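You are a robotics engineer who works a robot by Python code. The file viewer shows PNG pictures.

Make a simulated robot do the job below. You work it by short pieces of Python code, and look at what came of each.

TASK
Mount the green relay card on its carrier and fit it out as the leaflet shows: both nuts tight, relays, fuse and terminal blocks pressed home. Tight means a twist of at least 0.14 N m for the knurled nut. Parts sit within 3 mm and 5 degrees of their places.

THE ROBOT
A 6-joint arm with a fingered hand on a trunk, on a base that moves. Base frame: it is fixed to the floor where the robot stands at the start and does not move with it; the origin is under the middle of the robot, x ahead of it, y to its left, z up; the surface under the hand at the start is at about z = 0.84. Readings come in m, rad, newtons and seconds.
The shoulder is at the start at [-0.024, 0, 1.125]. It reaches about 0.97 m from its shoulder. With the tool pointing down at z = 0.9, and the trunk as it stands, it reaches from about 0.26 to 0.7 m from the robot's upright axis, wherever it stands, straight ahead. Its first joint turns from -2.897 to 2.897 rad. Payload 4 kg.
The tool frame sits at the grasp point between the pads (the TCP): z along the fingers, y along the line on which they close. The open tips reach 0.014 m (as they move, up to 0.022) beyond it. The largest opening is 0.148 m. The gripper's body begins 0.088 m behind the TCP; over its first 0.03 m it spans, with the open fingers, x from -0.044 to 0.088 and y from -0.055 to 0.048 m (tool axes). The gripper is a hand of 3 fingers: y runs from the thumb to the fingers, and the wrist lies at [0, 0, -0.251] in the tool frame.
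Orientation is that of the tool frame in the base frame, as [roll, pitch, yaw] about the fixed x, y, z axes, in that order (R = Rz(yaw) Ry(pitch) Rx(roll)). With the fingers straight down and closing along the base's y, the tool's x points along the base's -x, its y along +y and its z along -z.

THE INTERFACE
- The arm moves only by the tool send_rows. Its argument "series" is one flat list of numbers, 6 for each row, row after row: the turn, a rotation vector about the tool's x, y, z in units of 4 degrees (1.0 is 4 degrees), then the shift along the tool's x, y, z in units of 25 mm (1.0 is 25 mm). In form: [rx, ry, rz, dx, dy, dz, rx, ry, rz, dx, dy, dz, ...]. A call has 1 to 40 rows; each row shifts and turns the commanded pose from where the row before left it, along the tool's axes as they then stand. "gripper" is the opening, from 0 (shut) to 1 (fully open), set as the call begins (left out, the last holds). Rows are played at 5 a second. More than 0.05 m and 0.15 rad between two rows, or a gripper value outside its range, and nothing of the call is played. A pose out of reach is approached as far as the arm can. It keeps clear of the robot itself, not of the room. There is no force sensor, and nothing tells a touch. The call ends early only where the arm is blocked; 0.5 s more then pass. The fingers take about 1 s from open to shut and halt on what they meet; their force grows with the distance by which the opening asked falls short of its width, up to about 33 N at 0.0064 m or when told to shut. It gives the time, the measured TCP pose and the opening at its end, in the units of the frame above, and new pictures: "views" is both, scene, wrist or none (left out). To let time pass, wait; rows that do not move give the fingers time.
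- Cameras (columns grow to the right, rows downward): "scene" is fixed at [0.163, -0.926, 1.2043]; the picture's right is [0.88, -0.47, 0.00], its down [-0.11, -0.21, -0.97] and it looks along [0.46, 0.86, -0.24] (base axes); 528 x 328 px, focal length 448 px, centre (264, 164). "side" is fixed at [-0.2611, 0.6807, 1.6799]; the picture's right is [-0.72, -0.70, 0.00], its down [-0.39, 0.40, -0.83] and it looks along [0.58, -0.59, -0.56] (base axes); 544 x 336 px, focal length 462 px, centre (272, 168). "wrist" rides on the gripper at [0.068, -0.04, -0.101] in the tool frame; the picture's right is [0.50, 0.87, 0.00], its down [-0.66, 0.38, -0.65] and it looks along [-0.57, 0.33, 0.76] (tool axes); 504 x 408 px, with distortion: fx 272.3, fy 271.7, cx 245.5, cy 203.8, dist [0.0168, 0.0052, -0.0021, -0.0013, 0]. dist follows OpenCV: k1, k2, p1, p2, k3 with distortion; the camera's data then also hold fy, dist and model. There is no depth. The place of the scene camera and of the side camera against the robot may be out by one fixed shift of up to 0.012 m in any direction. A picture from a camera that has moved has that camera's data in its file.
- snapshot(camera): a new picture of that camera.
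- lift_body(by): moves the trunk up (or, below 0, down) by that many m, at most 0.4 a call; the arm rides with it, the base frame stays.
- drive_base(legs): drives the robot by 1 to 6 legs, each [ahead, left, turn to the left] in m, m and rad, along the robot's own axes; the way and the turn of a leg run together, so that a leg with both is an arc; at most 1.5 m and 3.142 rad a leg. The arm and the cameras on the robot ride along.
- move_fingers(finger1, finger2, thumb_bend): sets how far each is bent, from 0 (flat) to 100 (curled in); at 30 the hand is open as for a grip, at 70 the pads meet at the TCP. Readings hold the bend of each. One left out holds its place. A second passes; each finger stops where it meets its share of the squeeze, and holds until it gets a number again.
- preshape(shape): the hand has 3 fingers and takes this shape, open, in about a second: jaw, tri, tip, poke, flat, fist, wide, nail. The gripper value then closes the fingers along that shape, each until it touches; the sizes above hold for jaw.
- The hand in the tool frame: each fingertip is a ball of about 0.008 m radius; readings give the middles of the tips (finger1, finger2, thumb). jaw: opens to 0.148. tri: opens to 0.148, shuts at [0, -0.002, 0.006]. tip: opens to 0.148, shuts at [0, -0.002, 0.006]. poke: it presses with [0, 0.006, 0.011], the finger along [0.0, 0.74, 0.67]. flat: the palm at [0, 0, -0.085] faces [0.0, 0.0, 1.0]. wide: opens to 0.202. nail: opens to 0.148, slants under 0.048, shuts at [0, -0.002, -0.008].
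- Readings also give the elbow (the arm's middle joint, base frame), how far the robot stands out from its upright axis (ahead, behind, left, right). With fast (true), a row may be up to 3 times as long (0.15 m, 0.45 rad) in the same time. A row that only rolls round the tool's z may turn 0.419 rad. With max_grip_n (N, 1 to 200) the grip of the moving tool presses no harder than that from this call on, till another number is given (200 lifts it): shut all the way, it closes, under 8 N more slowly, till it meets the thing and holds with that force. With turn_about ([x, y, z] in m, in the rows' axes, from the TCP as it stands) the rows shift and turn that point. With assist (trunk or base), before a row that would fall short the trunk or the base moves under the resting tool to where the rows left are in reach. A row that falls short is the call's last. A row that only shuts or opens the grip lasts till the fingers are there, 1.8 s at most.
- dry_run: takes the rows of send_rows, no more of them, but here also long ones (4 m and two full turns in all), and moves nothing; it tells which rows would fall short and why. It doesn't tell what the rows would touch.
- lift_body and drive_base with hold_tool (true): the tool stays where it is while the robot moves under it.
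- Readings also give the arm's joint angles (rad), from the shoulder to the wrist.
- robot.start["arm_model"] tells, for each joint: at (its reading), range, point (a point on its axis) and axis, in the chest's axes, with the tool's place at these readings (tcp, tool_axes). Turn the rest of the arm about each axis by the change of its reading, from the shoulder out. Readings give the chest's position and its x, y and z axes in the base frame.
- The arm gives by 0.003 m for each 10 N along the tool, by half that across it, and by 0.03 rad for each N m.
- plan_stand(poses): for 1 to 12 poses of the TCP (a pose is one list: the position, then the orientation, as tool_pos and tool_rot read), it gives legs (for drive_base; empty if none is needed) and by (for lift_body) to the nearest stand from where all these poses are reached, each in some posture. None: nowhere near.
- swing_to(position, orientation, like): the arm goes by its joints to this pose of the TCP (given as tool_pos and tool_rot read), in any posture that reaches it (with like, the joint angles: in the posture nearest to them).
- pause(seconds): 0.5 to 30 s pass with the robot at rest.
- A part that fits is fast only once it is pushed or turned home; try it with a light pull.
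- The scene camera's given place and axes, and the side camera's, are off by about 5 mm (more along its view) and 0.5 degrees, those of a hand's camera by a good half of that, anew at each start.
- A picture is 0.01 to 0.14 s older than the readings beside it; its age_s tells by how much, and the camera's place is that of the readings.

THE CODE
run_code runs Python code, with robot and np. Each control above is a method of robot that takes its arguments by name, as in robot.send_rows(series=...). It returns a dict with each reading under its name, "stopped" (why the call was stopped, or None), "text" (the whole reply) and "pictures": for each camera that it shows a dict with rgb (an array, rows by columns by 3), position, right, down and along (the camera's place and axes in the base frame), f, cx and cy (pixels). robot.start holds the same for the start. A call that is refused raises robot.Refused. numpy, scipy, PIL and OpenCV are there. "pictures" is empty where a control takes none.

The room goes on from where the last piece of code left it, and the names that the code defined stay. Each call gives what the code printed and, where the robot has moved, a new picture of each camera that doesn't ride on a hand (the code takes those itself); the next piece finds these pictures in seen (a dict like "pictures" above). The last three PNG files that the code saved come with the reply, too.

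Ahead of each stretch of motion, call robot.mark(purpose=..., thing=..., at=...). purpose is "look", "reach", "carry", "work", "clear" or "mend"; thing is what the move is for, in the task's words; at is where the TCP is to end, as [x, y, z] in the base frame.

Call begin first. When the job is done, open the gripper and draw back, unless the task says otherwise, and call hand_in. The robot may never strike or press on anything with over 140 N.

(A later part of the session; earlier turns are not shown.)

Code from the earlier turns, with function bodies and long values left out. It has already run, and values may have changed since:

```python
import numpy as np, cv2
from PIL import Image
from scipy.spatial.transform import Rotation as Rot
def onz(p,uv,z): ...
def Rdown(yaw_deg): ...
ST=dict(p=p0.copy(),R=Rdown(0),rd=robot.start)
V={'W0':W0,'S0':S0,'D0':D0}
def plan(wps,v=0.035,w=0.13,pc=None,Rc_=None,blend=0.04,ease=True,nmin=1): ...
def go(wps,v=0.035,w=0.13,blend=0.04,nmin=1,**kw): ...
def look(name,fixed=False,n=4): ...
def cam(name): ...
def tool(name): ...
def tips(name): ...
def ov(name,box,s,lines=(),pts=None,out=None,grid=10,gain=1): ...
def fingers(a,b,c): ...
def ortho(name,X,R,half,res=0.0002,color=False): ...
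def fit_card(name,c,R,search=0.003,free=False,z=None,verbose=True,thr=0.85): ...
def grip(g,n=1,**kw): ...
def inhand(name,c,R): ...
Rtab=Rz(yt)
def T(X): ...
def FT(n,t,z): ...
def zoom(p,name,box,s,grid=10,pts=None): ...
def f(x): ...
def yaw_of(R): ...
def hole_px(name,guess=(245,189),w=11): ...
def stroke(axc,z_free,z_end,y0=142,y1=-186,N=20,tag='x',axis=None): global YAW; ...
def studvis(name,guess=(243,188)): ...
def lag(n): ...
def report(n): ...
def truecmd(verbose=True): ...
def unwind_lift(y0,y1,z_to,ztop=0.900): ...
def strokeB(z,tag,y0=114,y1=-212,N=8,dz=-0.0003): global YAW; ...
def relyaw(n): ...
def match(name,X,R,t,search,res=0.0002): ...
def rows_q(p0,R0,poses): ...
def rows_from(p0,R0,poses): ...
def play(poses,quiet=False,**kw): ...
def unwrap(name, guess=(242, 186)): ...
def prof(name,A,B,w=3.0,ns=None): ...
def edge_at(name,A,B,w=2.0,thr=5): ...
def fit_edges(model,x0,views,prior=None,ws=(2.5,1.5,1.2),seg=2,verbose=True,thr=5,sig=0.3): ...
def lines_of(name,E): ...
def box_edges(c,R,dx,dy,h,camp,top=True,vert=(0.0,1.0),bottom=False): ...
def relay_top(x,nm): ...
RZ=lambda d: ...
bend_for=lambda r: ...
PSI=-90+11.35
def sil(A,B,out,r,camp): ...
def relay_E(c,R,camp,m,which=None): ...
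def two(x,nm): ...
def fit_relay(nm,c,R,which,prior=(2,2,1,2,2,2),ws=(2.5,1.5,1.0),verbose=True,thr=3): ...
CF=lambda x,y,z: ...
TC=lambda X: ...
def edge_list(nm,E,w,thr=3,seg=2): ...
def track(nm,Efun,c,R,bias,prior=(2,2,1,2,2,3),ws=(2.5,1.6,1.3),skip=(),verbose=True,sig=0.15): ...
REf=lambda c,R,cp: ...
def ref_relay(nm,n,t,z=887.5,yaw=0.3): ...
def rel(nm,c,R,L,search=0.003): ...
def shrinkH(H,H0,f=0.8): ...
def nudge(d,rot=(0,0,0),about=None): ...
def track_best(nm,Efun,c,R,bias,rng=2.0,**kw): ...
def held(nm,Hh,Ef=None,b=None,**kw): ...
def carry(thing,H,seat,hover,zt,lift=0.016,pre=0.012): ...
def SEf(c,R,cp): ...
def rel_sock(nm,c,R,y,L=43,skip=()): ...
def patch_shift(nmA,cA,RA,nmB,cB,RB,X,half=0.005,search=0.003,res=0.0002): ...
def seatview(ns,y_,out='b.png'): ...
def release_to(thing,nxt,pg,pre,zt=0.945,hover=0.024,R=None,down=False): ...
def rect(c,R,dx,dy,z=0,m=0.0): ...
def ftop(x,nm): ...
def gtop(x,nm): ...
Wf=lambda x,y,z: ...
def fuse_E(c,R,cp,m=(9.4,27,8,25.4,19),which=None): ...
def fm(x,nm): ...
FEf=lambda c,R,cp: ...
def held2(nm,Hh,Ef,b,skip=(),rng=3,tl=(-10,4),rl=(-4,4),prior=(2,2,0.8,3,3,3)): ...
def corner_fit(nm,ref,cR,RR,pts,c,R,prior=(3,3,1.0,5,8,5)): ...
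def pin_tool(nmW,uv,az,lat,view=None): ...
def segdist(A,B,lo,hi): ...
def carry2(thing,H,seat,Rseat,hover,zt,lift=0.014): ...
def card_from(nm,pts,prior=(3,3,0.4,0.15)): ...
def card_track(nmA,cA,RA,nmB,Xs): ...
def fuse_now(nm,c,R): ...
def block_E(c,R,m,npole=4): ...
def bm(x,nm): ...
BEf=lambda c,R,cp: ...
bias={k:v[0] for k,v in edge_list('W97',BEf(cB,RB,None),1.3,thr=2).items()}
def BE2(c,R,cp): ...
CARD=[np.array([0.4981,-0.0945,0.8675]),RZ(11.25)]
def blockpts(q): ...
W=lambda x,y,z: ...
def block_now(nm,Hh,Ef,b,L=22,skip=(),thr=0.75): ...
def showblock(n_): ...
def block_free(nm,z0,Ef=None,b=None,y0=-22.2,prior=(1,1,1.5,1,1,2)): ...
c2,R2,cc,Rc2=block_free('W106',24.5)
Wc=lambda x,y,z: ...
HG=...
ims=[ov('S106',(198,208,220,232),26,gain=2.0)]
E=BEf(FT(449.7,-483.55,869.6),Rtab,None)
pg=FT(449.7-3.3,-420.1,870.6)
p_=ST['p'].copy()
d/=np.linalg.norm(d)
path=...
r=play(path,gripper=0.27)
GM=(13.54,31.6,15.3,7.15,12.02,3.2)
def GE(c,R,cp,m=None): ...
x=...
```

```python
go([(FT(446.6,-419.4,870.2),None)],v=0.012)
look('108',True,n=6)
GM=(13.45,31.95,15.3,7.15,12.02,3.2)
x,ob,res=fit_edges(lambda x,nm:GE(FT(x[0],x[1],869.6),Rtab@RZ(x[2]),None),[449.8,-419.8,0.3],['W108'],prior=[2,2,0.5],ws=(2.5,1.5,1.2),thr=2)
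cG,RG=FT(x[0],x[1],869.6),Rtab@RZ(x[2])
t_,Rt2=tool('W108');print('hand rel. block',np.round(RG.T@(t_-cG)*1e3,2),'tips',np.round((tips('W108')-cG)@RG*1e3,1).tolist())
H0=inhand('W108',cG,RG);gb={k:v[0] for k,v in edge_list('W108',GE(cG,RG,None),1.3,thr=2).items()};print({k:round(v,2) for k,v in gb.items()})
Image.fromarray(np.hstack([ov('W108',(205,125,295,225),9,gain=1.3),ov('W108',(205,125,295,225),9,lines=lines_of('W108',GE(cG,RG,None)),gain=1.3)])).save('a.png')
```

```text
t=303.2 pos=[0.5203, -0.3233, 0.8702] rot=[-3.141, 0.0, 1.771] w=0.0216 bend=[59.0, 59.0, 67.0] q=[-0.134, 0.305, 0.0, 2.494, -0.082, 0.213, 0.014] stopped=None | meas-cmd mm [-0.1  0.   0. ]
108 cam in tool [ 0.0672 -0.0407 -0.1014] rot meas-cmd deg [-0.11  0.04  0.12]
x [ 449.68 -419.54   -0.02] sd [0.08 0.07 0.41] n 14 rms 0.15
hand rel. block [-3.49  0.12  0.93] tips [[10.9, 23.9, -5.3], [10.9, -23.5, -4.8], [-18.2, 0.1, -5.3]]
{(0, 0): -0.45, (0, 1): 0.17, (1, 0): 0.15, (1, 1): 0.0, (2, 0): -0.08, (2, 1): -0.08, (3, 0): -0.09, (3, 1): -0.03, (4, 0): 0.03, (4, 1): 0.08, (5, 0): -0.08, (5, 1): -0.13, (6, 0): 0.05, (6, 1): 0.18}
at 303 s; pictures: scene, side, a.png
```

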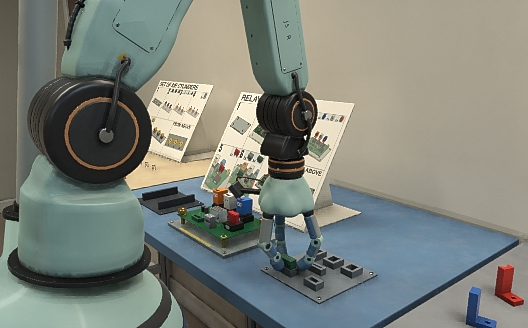

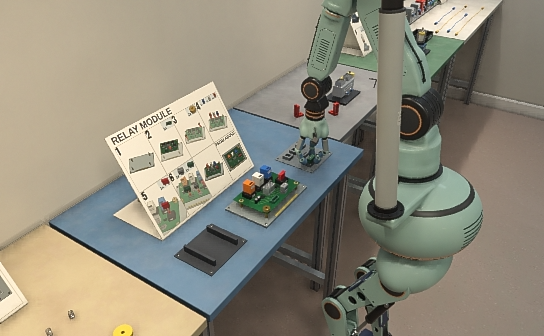

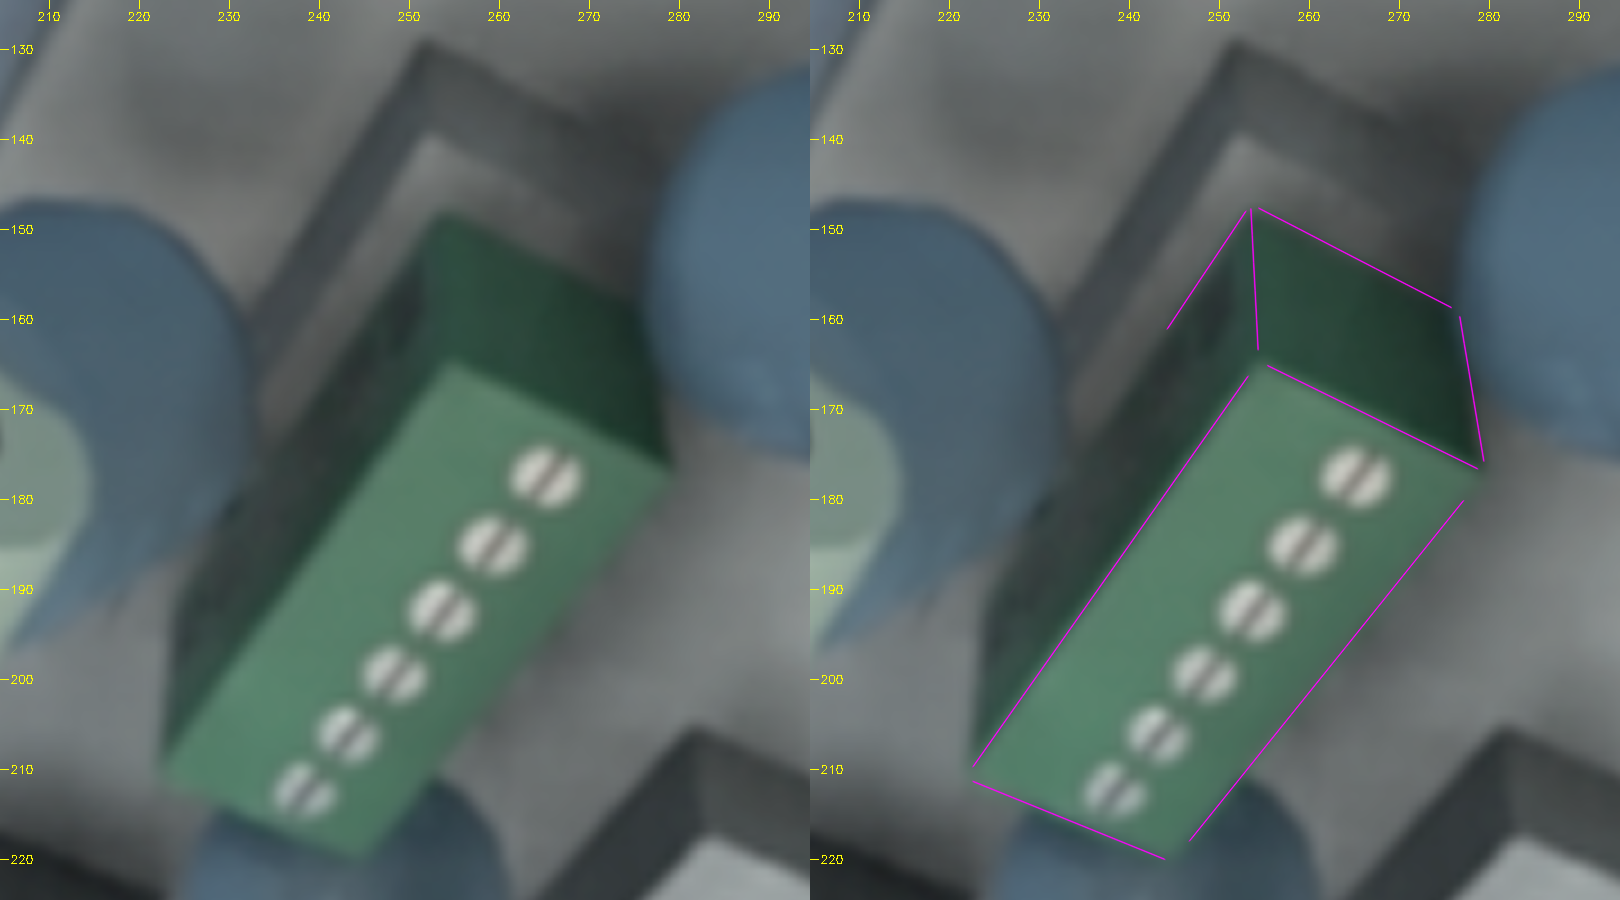

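```python
grip(0.0,max_grip_n=5)
grip(0.0,max_grip_n=14)
look('109',True,n=6)
c1,R1=held('W109',H0,GE,gb,rng=3,prior=(2,2,0.8,3,3,3),skip=(6,))
print(T(c1),'tips',np.round((tips('W109')-c1)@R1*1e3,1).tolist())
Image.fromarray(np.hstack([ov('W109',(205,125,295,225),9,gain=1.3),ov('W109',(205,125,295,225),9,lines=lines_of('W109',GE(c1,R1,None)),gain=1.3)])).save('a.png')
```

```text
t=304.3 pos=[0.5201, -0.3233, 0.8704] rot=[-3.141, 0.0, 1.771] w=0.0179 bend=[61.0, 61.0, 69.0] q=[-0.134, 0.305, 0.0, 2.496, -0.082, 0.213, 0.014] stopped=None 
 tips [[0.0218, 0.012, 0.0058], [-0.0223, 0.0124, 0.0063], [0.0001, -0.0094, 0.0057]] | meas-cmd mm [-0.3  0.   0.2]
t=304.9 pos=[0.5203, -0.323, 0.8705] rot=[-3.141, 0.0, 1.771] w=0.0196 bend=[61.0, 61.0, 69.0] q=[-0.134, 0.305, 0.0, 2.494, -0.08, 0.213, 0.012] stopped=None 
 tips [[0.0209, 0.0122, 0.0059], [-0.0216, 0.0119, 0.0044], [0.0, -0.0079, 0.0057]] | meas-cmd mm [-0.1  0.3  0.3]
109 cam in tool [ 0.0672 -0.0408 -0.1013] rot meas-cmd deg [-0.09  0.    0.13]
W109 shift mm/deg [ 0.34  0.08  0.04 -0.65  2.43 -1.27] sd [0.12 0.17 0.29 0.26 0.52 0.51] n 12 med res 0.05 big [((0, 1), -0.64), ((1, 0), -1.31)]
  in hand [-0.38  4.02  0.57] turn vs ref [-0.65  2.43 -1.27]
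[ 450.2 -419.6  870.1] tips [[7.9, 21.5, -4.8], [8.6, -21.0, -3.7], [-11.7, 0.1, -5.6]]
at 305 s; pictures: scene, side, a.png
```

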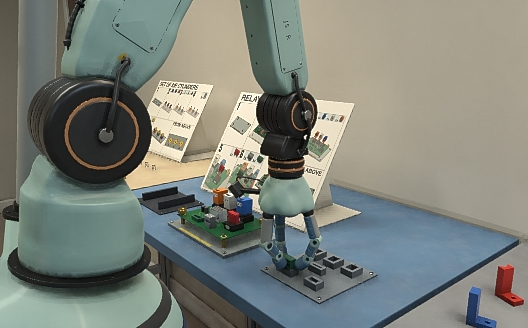

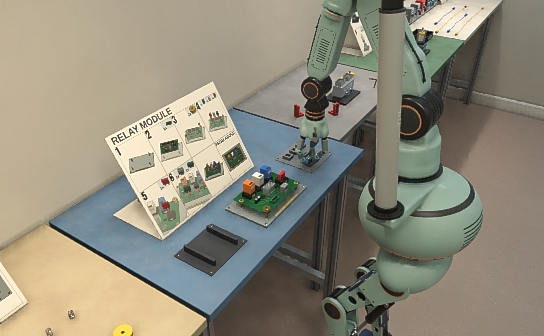

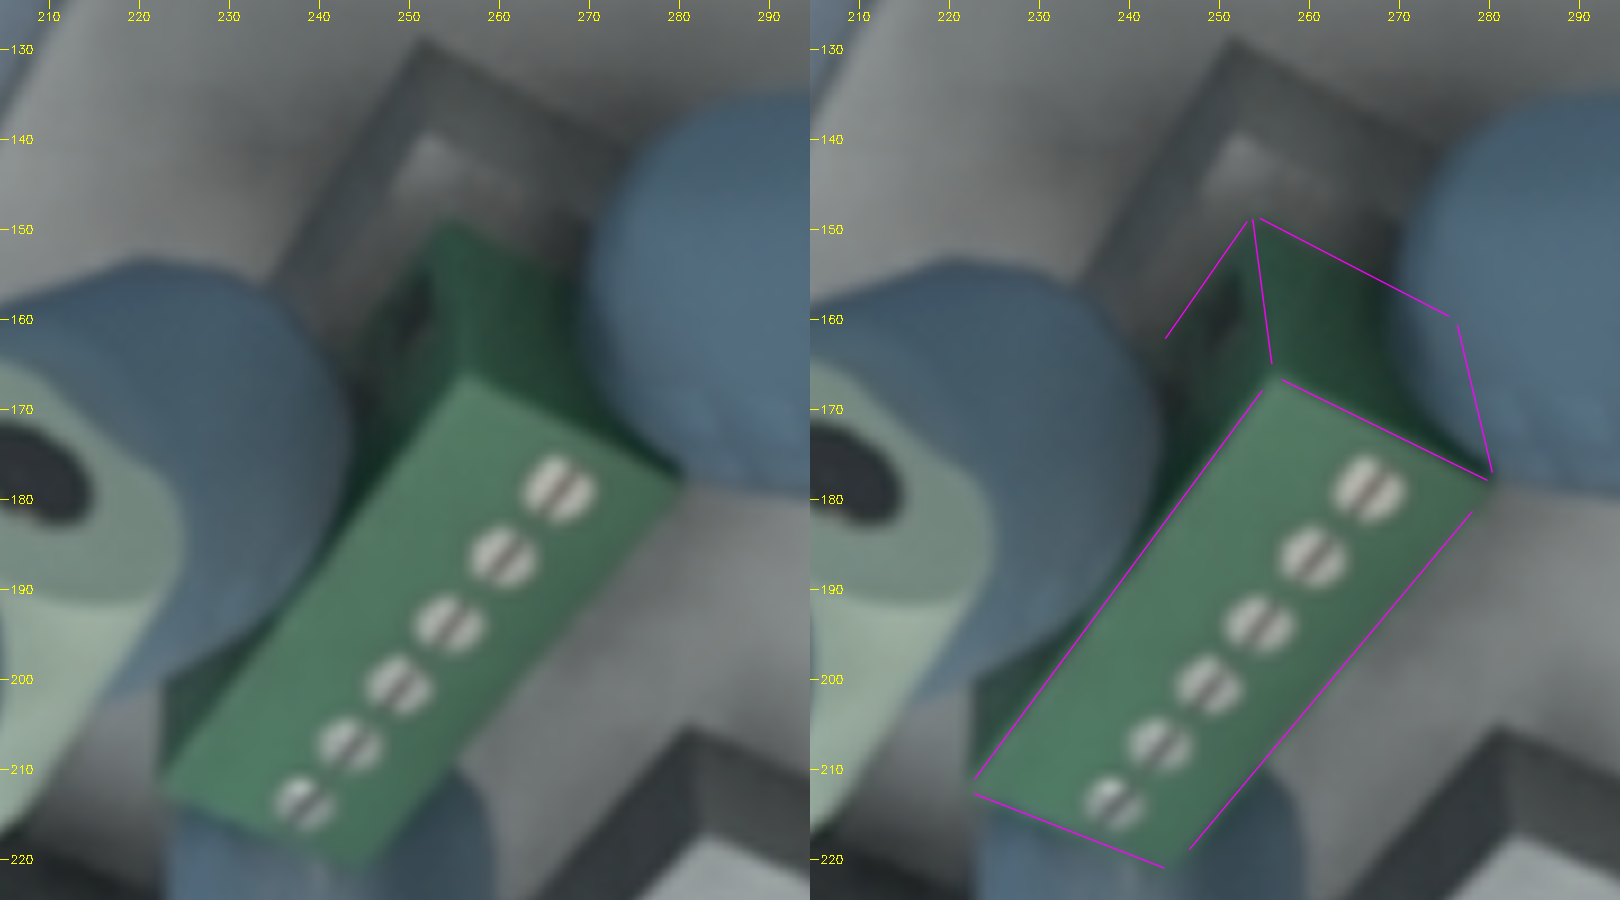

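```python
Hn=shrinkH(inhand('W109',c1,R1),H0,0.8)
carry2("green terminal block",Hn,(-43.8,27.9,24.5),CARD[1],0.0125,0.937,lift=0.012)
look('110',True,n=8);print(ST['rd']['fingertips'])
c1,R1=held('W110',Hn,GE,gb,rng=3,prior=(2,2,0.8,3,3,3),skip=(6,(4,1)))
cc,Rc2,ob=fit_card('W110',CARD[0],CARD[1],0.003,z=0.8675,thr=0.75)
print('top',np.round(Rc2.T@(c1-cc)*1e3,2),'tip',np.round(Rc2.T@(c1+R1@[0,0,-0.0215]-cc)*1e3,2),'rpy',np.round(Rot.from_matrix(Rc2.T@R1).as_euler('xyz',degrees=True),2),'tool',np.round(Rc2.T@(tool('W110')[0]-cc)*1e3,2),TC(ST['p']))
def HN(cc,Rc2,y0=27.9):
    Wc=lambda x,y,z:cc+Rc2@(np.array([x,y0+y,z])*1e-3)
    return [(Wc(-50.9,13.3,0),Wc(-50.9,-13.3,0)),(Wc(-50.9,13.3,0),Wc(-36.8,18.1,0)),(Wc(-50.9,13.3,8.8),Wc(-50.9,-13.3,8.8)),(Wc(-50.9,13.3,8.8),Wc(-36.8,18.1,8.8)),(Wc(-48.7,11.6,8.8),Wc(-48.7,-11.6,8.8)),(Wc(-48.7,11.6,8.8),Wc(-39.1,14.9,8.8))]
Image.fromarray(np.hstack([ov('W110',(205,115,295,225),8,gain=1.6),ov('W110',(205,115,295,225),8,lines=lines_of('W110',GE(c1,R1,None)+HN(cc,Rc2)),gain=1.6)])).save('a.png')
ov('W110',(0,0,504,408),2.5,out='b.png',grid=20)
zoom(V['S110'],'c.png',(175,185,230,235),16)
```

```text
[(-22.72, -228.79, 8.65), (-22.72, -228.79, 14.65), (-22.72, -228.79, 27.42), (-22.73, -228.76, 54.73), (-24.82, -207.17, 69.5), (-28.33, -170.87, 69.5), (-31.85, -134.58, 69.5), (-35.37, -98.29, 69.5), (-38.88, -61.99, 69.5), (-42.4, -25.7, 69.5), (-45.9, 10.47, 69.36), (-47.44, 26.32, 56.05), (-47.63, 28.25, 43.43), (-47.63, 28.25, 39.43), (-47.63, 28.25, 37.43)]
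t=308.4 pos=[0.4464, -0.076, 0.9068] rot=[3.11, -0.006, 1.786] w=0.0189 bend=[61.0, 61.0, 69.0] q=[-0.93, 0.326, 0.0, 2.32, -0.309, 0.405, 0.995] stopped=None | meas-cmd mm [0.5 0.1 1.9]
110 cam in tool [ 0.0691 -0.0414 -0.1007] rot meas-cmd deg [-0.16  0.04 -0.07]
[[0.0209, 0.0122, 0.0059], [-0.0207, 0.0113, 0.006], [0.0, -0.0079, 0.0057]]
W110 shift mm/deg [0.14 0.01 0.3  0.36 0.46 0.38] sd [0.15 0.2  0.35 0.37 0.52 0.54] n 11 med res 0.06 big [((0, 0), 0.4), ((1, 0), -1.5)]
  in hand [-0.17  4.39  0.26] turn vs ref [0.36 0.46 0.38]
W110 card [ 0.4989 -0.0931  0.8679] rpy [-0.04  0.01 10.94] sd [0.2 0.1 0.4 1.4 1.  2.7] ['hFR', 'hBL', 'cap2'] rms 0.27
top [-45.11  27.02  38.19] tip [-45.31  27.13  16.69] rpy [0.31 0.53 0.57] tool [-49.51  27.09  38.3 ] [-47.61  28.26  37.43]
at 308 s; pictures: scene, side, a.png, b.png, c.png
```

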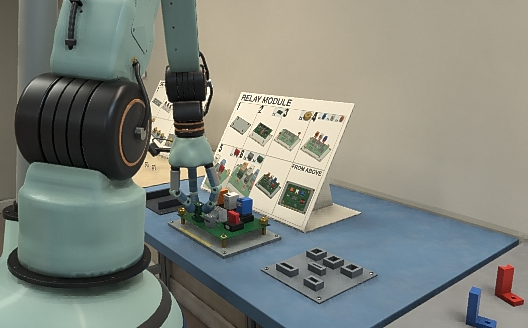

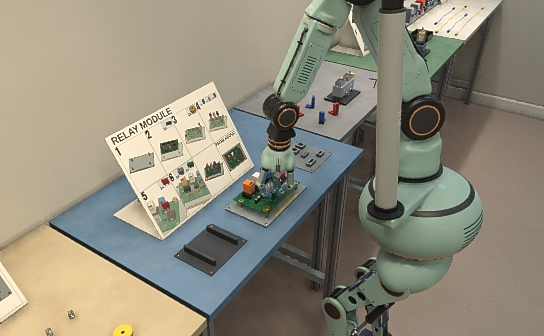

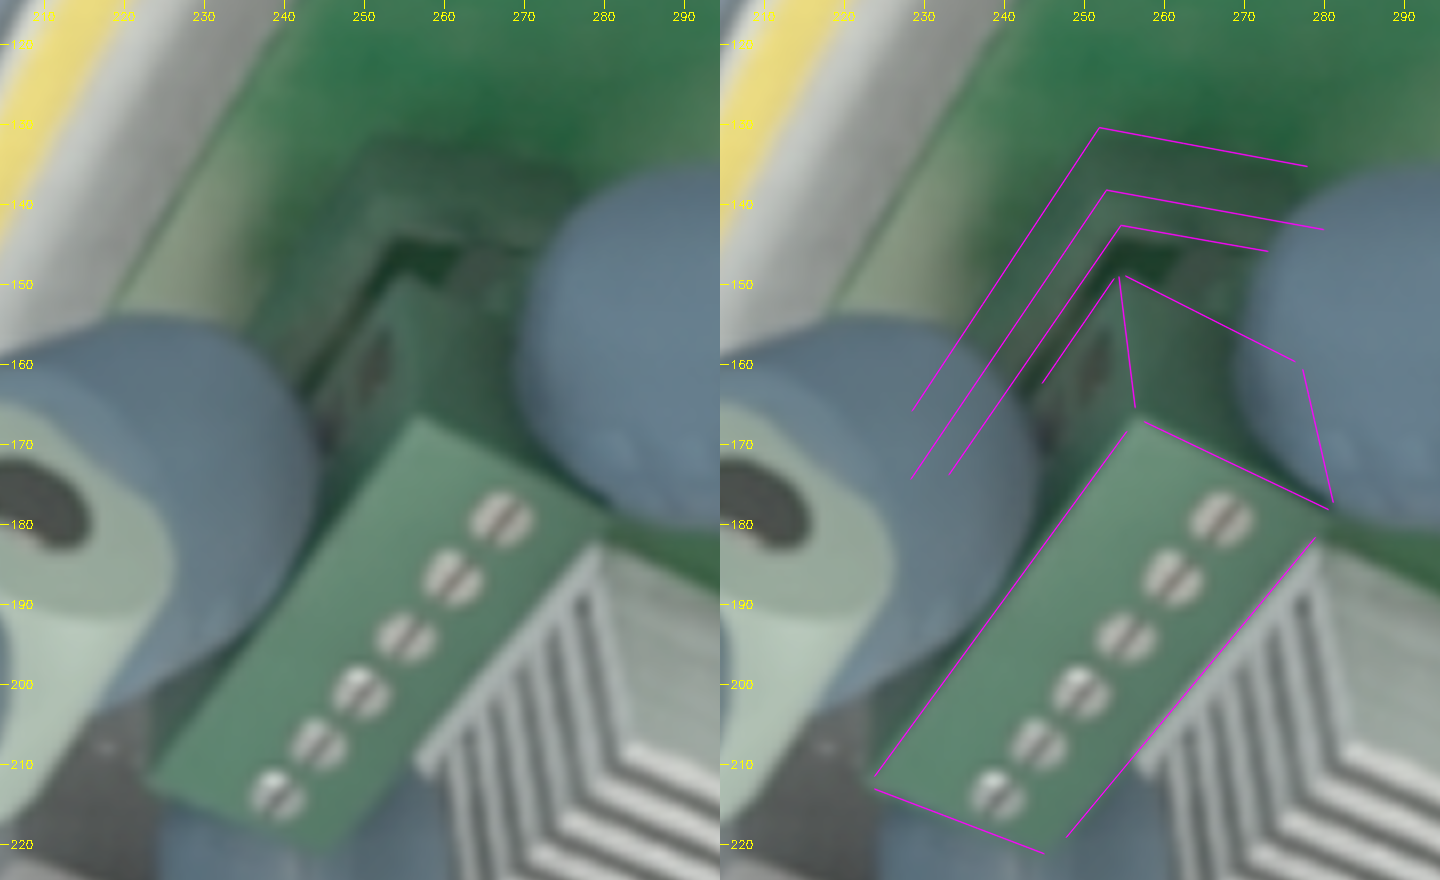

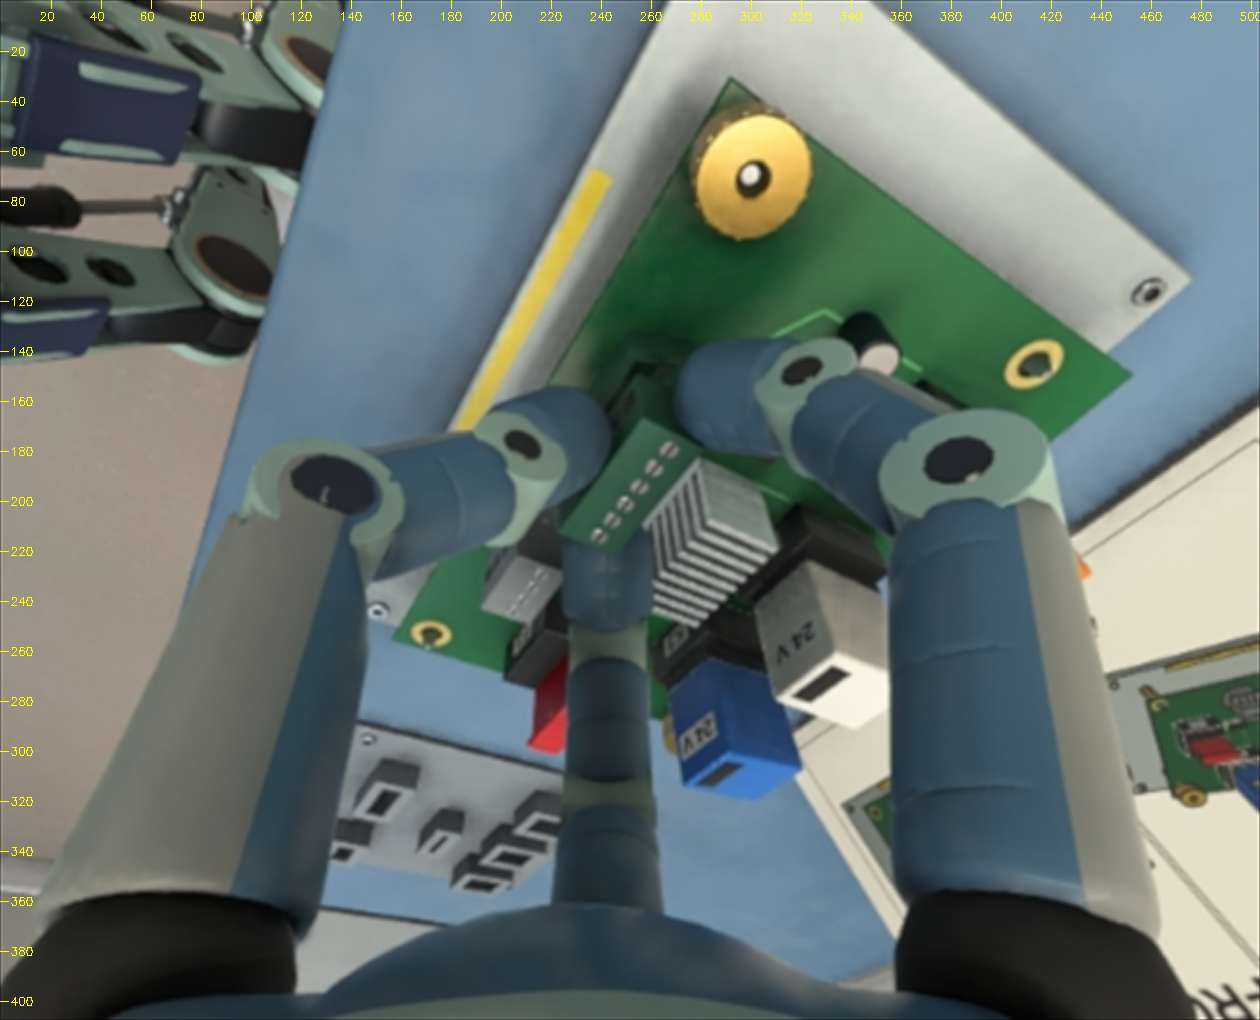

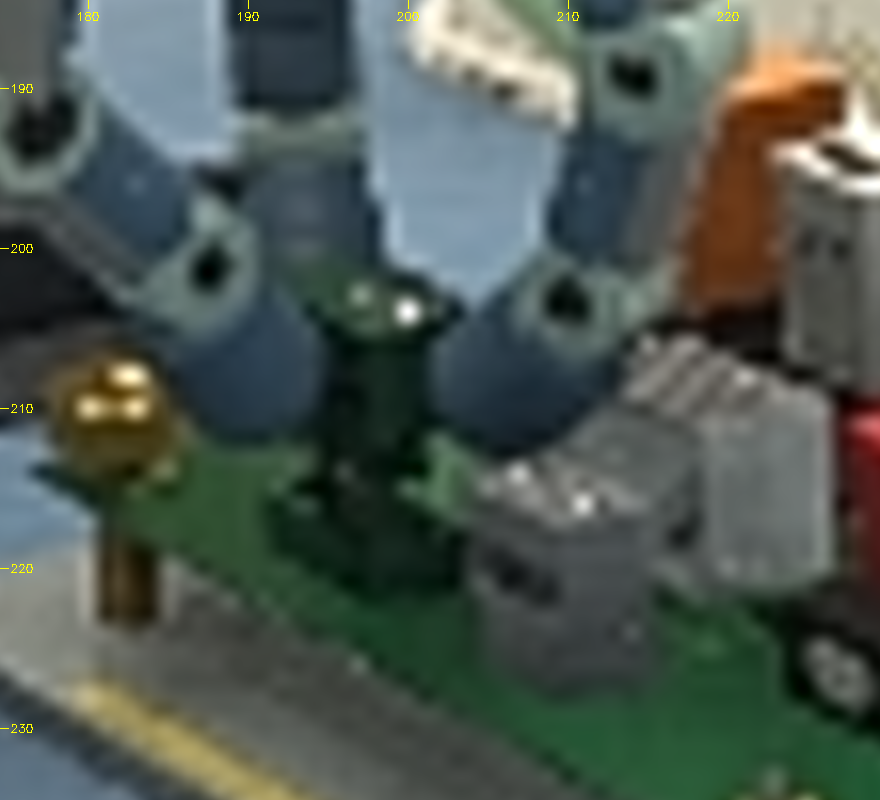

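```python
def cm(x,nm):
    cc_,R_=cc+Rc2@(np.array(x[:3])*1e-3),Rc2@RZ(x[3]);Wc=lambda a,b,c:cc_+R_@(np.array([a,b,c])*1e-3)
    return [(Wc(-60,22,0),Wc(-60,64,0)),(Wc(-30,90,0),Wc(5,90,0)),(Wc(10,90,0),Wc(55,90,0)),(Wc(-60,-85,0),Wc(-60,-60,0)),(Wc(-57,-90,0),Wc(-35,-90,0)),(Wc(60,86,0),Wc(60,72,0))]
x,ob_,res=fit_edges(cm,[0,0,0,0],['W110'],prior=[2,2,0.5,0.3],ws=(2.5,1.5),thr=3);print(np.round(res,2))
hp=hole_px('W110',(300.5,71.2),w=13);print(hp,np.round(Rc2.T@(onz(cam('W110'),hp,cc[2]+0.0122)-cc)*1e3,2))
ims=[]
for nm in ('W110','W67'):
    c_,R_,_=(cc,Rc2,0) if nm=='W110' else fit_card(nm,CARD[0],CARD[1],0.003,z=0.8675,thr=0.8)
    o1=ortho(nm,c_+R_@np.array([-0.044,0.032,0.0088]),R_,0.02,0.00005,True)
    im=np.uint8(255*(np.clip(o1,0,255)/255)**0.55)[::-1].copy()
    for k in range(-20,21,2):
        cv2.line(im,(400+k*20,0),(400+k*20,12),(255,255,0),1);cv2.line(im,(0,400-k*20),(12,400-k*20),(255,255,0),1)
        if k%4==0: cv2.putText(im,str(-44+k),(385+k*20,28),0,0.45,(255,255,0),1);cv2.putText(im,str(32+k),(14,405-k*20),0,0.45,(255,255,0),1)
    ims.append(im)
Image.fromarray(np.hstack(ims)).save('a.png')
```

```text
x [-0.39 -0.14 -0.41  0.21] sd [0.12 0.07 0.19 0.08] n 12 rms 0.13
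[ 0.27  0.01 -0.09 -0.03 -0.02  0.04 -0.13 -0.03  0.08  0.29  0.1   0.08]
[301.5135  72.8294] [-50.32  79.74  12.25]
W67 card [ 0.4987 -0.0946  0.8676] rpy [ 0.   -0.   11.18] sd [0.1 0.1 0.2 1.  1.  1.4] ['hBL', 'bR', 'bL', 'bB', 'oL', 'oB', 'cap1', 'cap2'] rms 0.07
at 308 s; pictures: a.png
```

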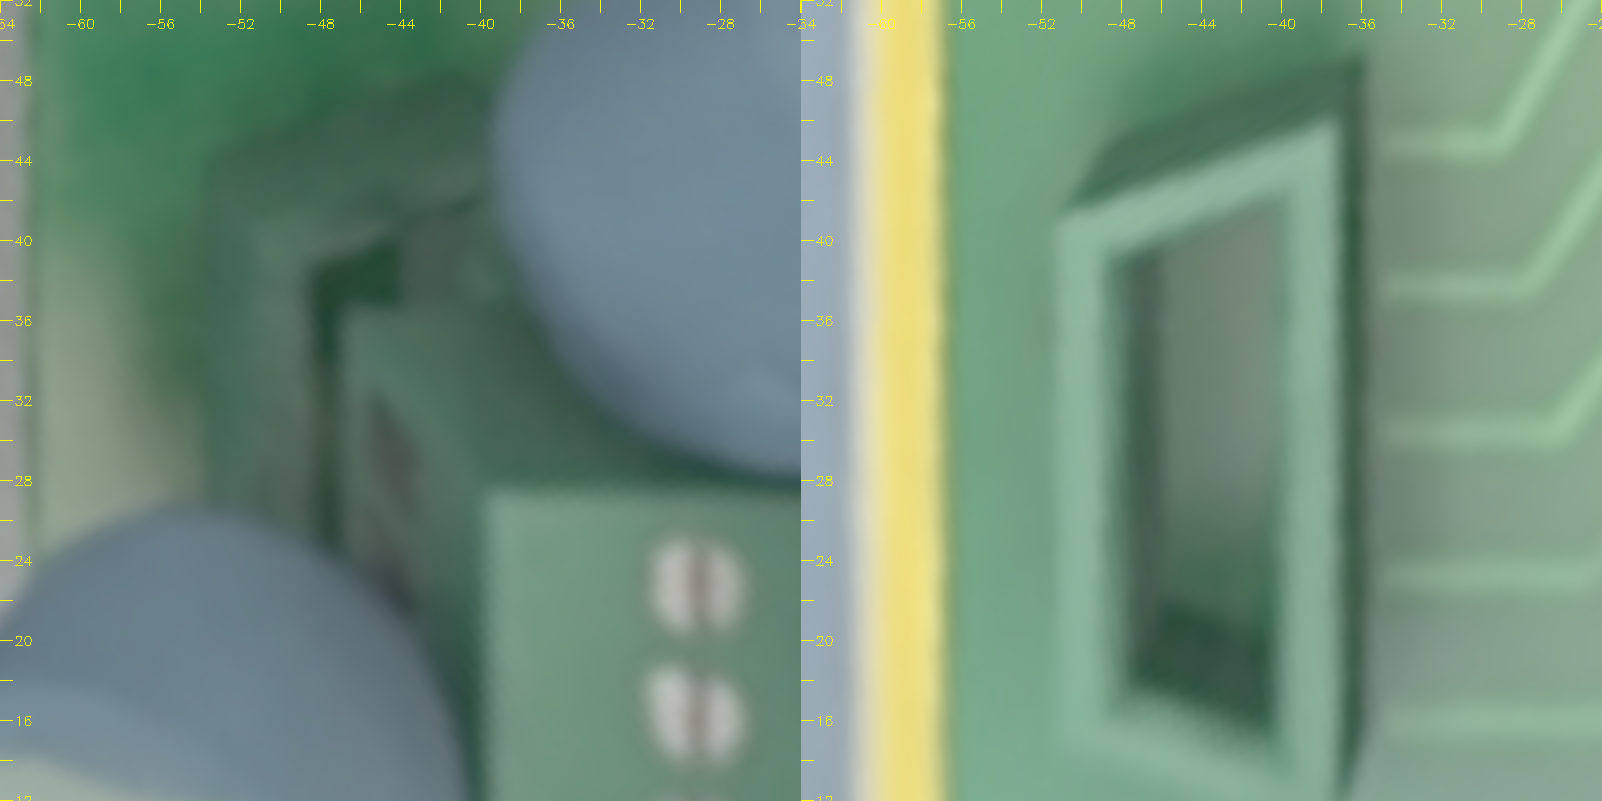

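```python
robot.mark(purpose="work",thing="green terminal block",at=list(map(float,CF(-48.3,28,24.6))))
p_,R_=nudge([1.0,0.55,0],(0,-0.3,-0.4),c1)
r=play([(p_-[0,0,dz*1e-3],R_) for dz in (1,3.5,6,8.5,11,13)]);print(r['fingertips'])
look('111',True,n=8)
Hn=inhand('W110',c1,R1)
def green_now(nm,skip=(6,(4,1))):
    c1,R1=held(nm,Hn,GE,gb,rng=2.5,prior=(2,2,0.8,3,3,3),skip=skip)
    cc,Rc2,ob=fit_card(nm,CARD[0],CARD[1],0.003,z=0.8675,thr=0.75)
    def cm(x,nm):
        cc_,R_=cc+Rc2@(np.array(x[:3])*1e-3),Rc2@RZ(x[3]);Wc=lambda a,b,c:cc_+R_@(np.array([a,b,c])*1e-3)
        return [(Wc(-60,40,0),Wc(-60,64,0)),(Wc(-30,90,0),Wc(5,90,0)),(Wc(10,90,0),Wc(55,90,0)),(Wc(-60,-85,0),Wc(-60,-60,0)),(Wc(-57,-90,0),Wc(-35,-90,0)),(Wc(60,86,0),Wc(60,72,0))]
    x,_,_=fit_edges(cm,[0,0,0,0],[nm],prior=[2,2,0.5,0.3],ws=(2.5,1.5),thr=3)
    cc,Rc2=cc+Rc2@(x[:3]*1e-3),Rc2@RZ(x[3])
    print('top',np.round(Rc2.T@(c1-cc)*1e3,2),'tip',np.round(Rc2.T@(c1+R1@[0,0,-0.0215]-cc)*1e3,2),'rpy',np.round(Rot.from_matrix(Rc2.T@R1).as_euler('xyz',degrees=True),2),'tool',np.round(Rc2.T@(tool(nm)[0]-cc)*1e3,2),TC(ST['p']))
    Image.fromarray(np.hstack([ov(nm,(205,125,295,225),9,gain=1.7),ov(nm,(205,125,295,225),9,lines=lines_of(nm,GE(c1,R1,None)+HN(cc,Rc2)[:4]),gain=1.7)])).save('a.png')
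    return c1,R1,cc,Rc2
c1,R1,cc,Rc2=green_now('W111')
zoom(V['S111'],'c.png',(175,190,225,235),16)
```

```text
t=310.1 pos=[0.4444, -0.077, 0.8934] rot=[3.11, -0.006, 1.786] w=0.0187 bend=[61.0, 61.0, 69.0] q=[-0.929, 0.361, 0.0, 2.318, -0.335, 0.372, 1.021] stopped=None | meas-cmd mm [-2.4 -1.6  1.4]
[[0.0209, 0.0122, 0.0059], [-0.0214, 0.0137, 0.0057], [0.0004, -0.0071, 0.0051]]
111 cam in tool [ 0.0697 -0.0367 -0.1018] rot meas-cmd deg [-0.17  0.21  0.37]
W111 shift mm/deg [-0.    0.21 -0.14  0.19 -0.16 -0.59] sd [0.15 0.19 0.32 0.39 0.39 0.4 ] n 10 med res 0.02 big []
  in hand [-0.28  4.57  0.07] turn vs ref [ 0.19 -0.16 -0.59]
W111 card [ 0.4988 -0.0937  0.868 ] rpy [-0.    0.   11.04] sd [0.2 0.1 0.2 1.  1.  2.1] ['hFR', 'hBL'] rms 0.03
x [-0.45  0.06 -0.43  0.13] sd [0.13 0.07 0.21 0.08] n 12 rms 0.18
top [-43.79  28.26  26.17] tip [-43.92  28.45   4.67] rpy [ 0.5   0.33 -0.21] tool [-48.37  28.45  26.09] [-46.62  28.79  24.45]
at 310 s; pictures: scene, side, a.png, c.png
```

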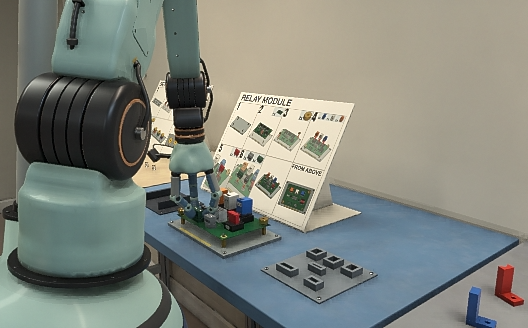

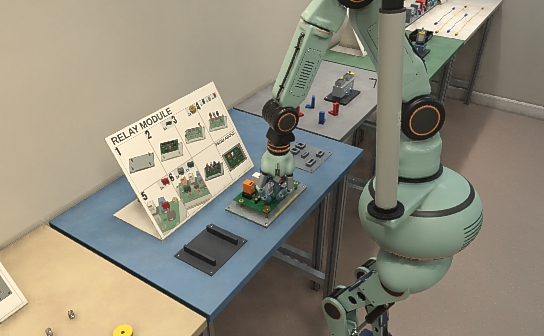

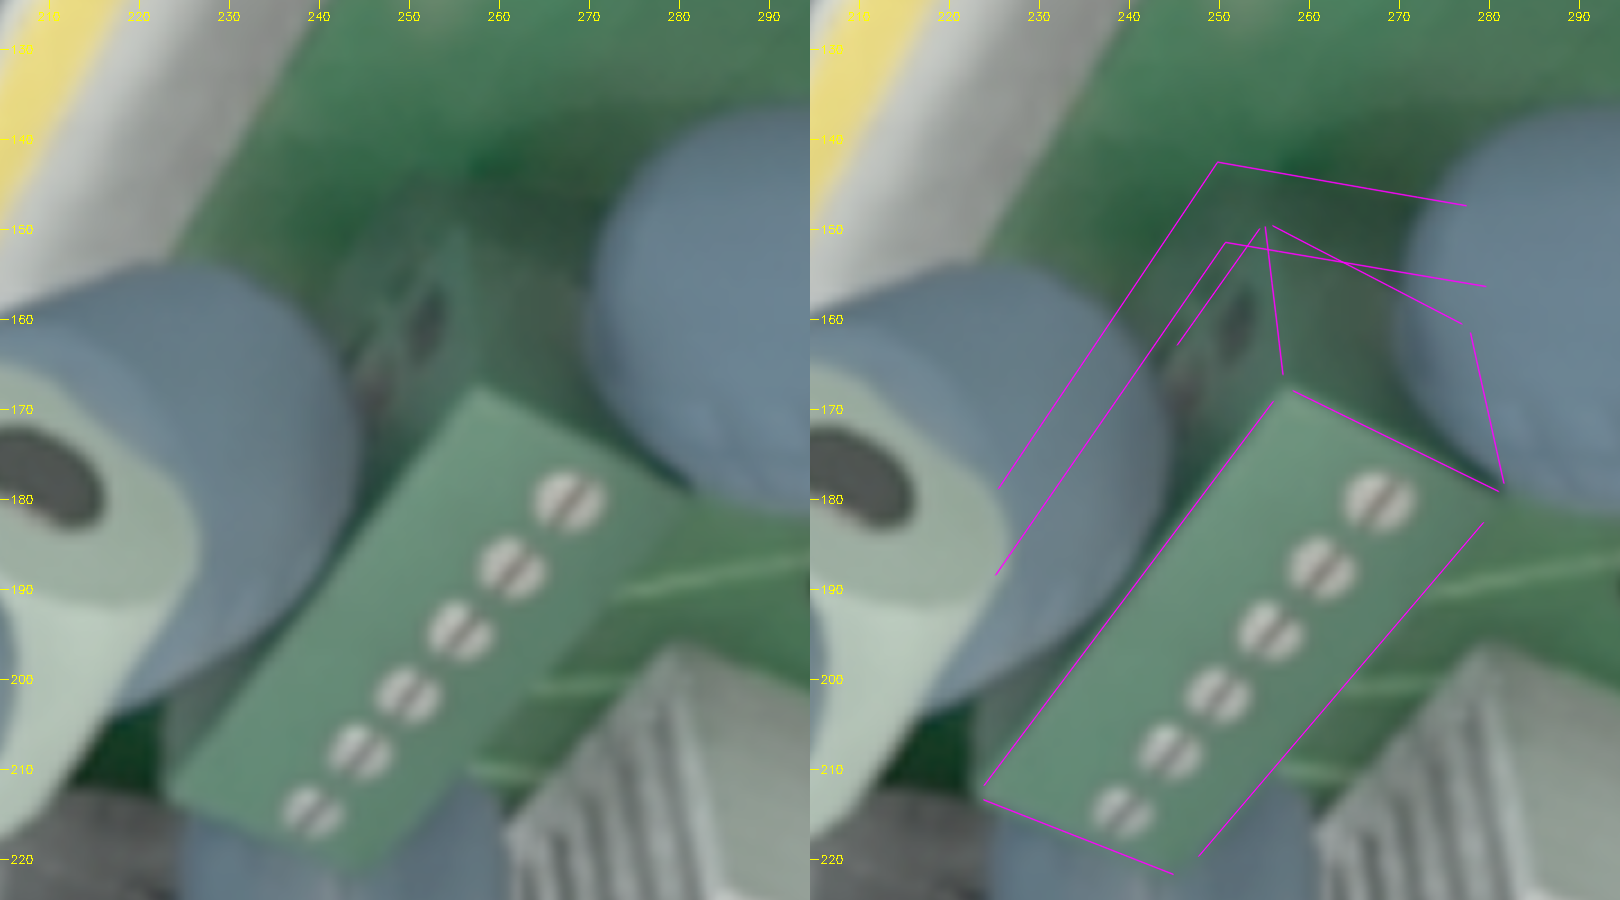

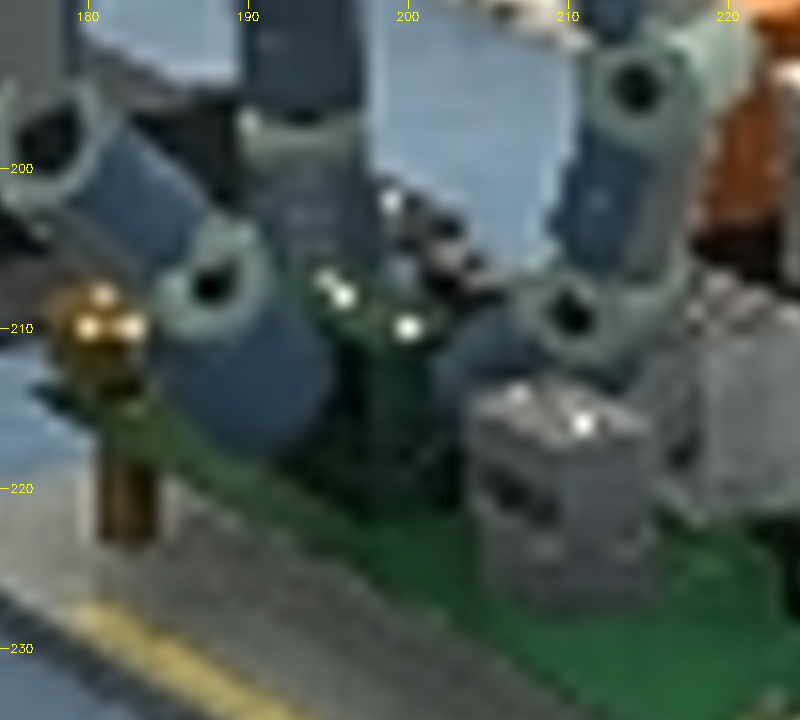

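```python
r=play([nudge([-0.7,-0.2,-dz]) for dz in (1,3.5,6,8.5,10.5)],gripper=0.0,max_grip_n=20);print(r['fingertips'])
look('112',True,n=8)
c1,R1,cc,Rc2=green_now('W112',skip=(6,))
Image.fromarray(np.hstack([ov('S'+n_,(186,200,218,230),26,gain=2.0) for n_ in('111','112')])).save('c.png')
```

```text
t=311.3 pos=[0.4453, -0.0765, 0.8901] rot=[3.097, -0.01, 1.783] w=0.0213 bend=[62.0, 62.0, 69.0] q=[-0.932, 0.37, 0.0, 2.325, -0.375, 0.353, 1.065] stopped=None | meas-cmd mm [-0.8 -0.8  8.7]
[[0.0197, 0.0122, 0.0052], [-0.0213, 0.0107, 0.0051], [-0.0002, -0.0062, 0.004]]
112 cam in tool [ 0.0682 -0.0395 -0.1002] rot meas-cmd deg [-0.05 -0.38  0.27]
W112 shift mm/deg [-0.41  0.93  1.01 -0.48 -0.51 -0.63] sd [0.17 0.21 0.34 0.27 0.42 0.41] n 12 med res 0.02 big [((1, 0), -0.61), ((4, 0), -0.43)]
  in hand [-0.3   5.22 -2.08] turn vs ref [-0.48 -0.51 -0.63]
W112 card [ 0.4992 -0.0943  0.8677] rpy [-0.    0.   10.99] sd [0.2 0.1 0.2 1.  1.  2.1] ['hFR', 'hBL'] rms 0.01
x [-0.41  0.01 -0.51  0.1 ] sd [0.13 0.07 0.22 0.07] n 12 rms 0.2
top [-43.87  27.92  25.02] tip [-43.62  27.89   3.52] rpy [-0.09 -0.67 -0.3 ] tool [-48.99  28.14  22.71] [-47.32  28.57  13.92]
at 311 s; pictures: scene, side, a.png, c.png
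```

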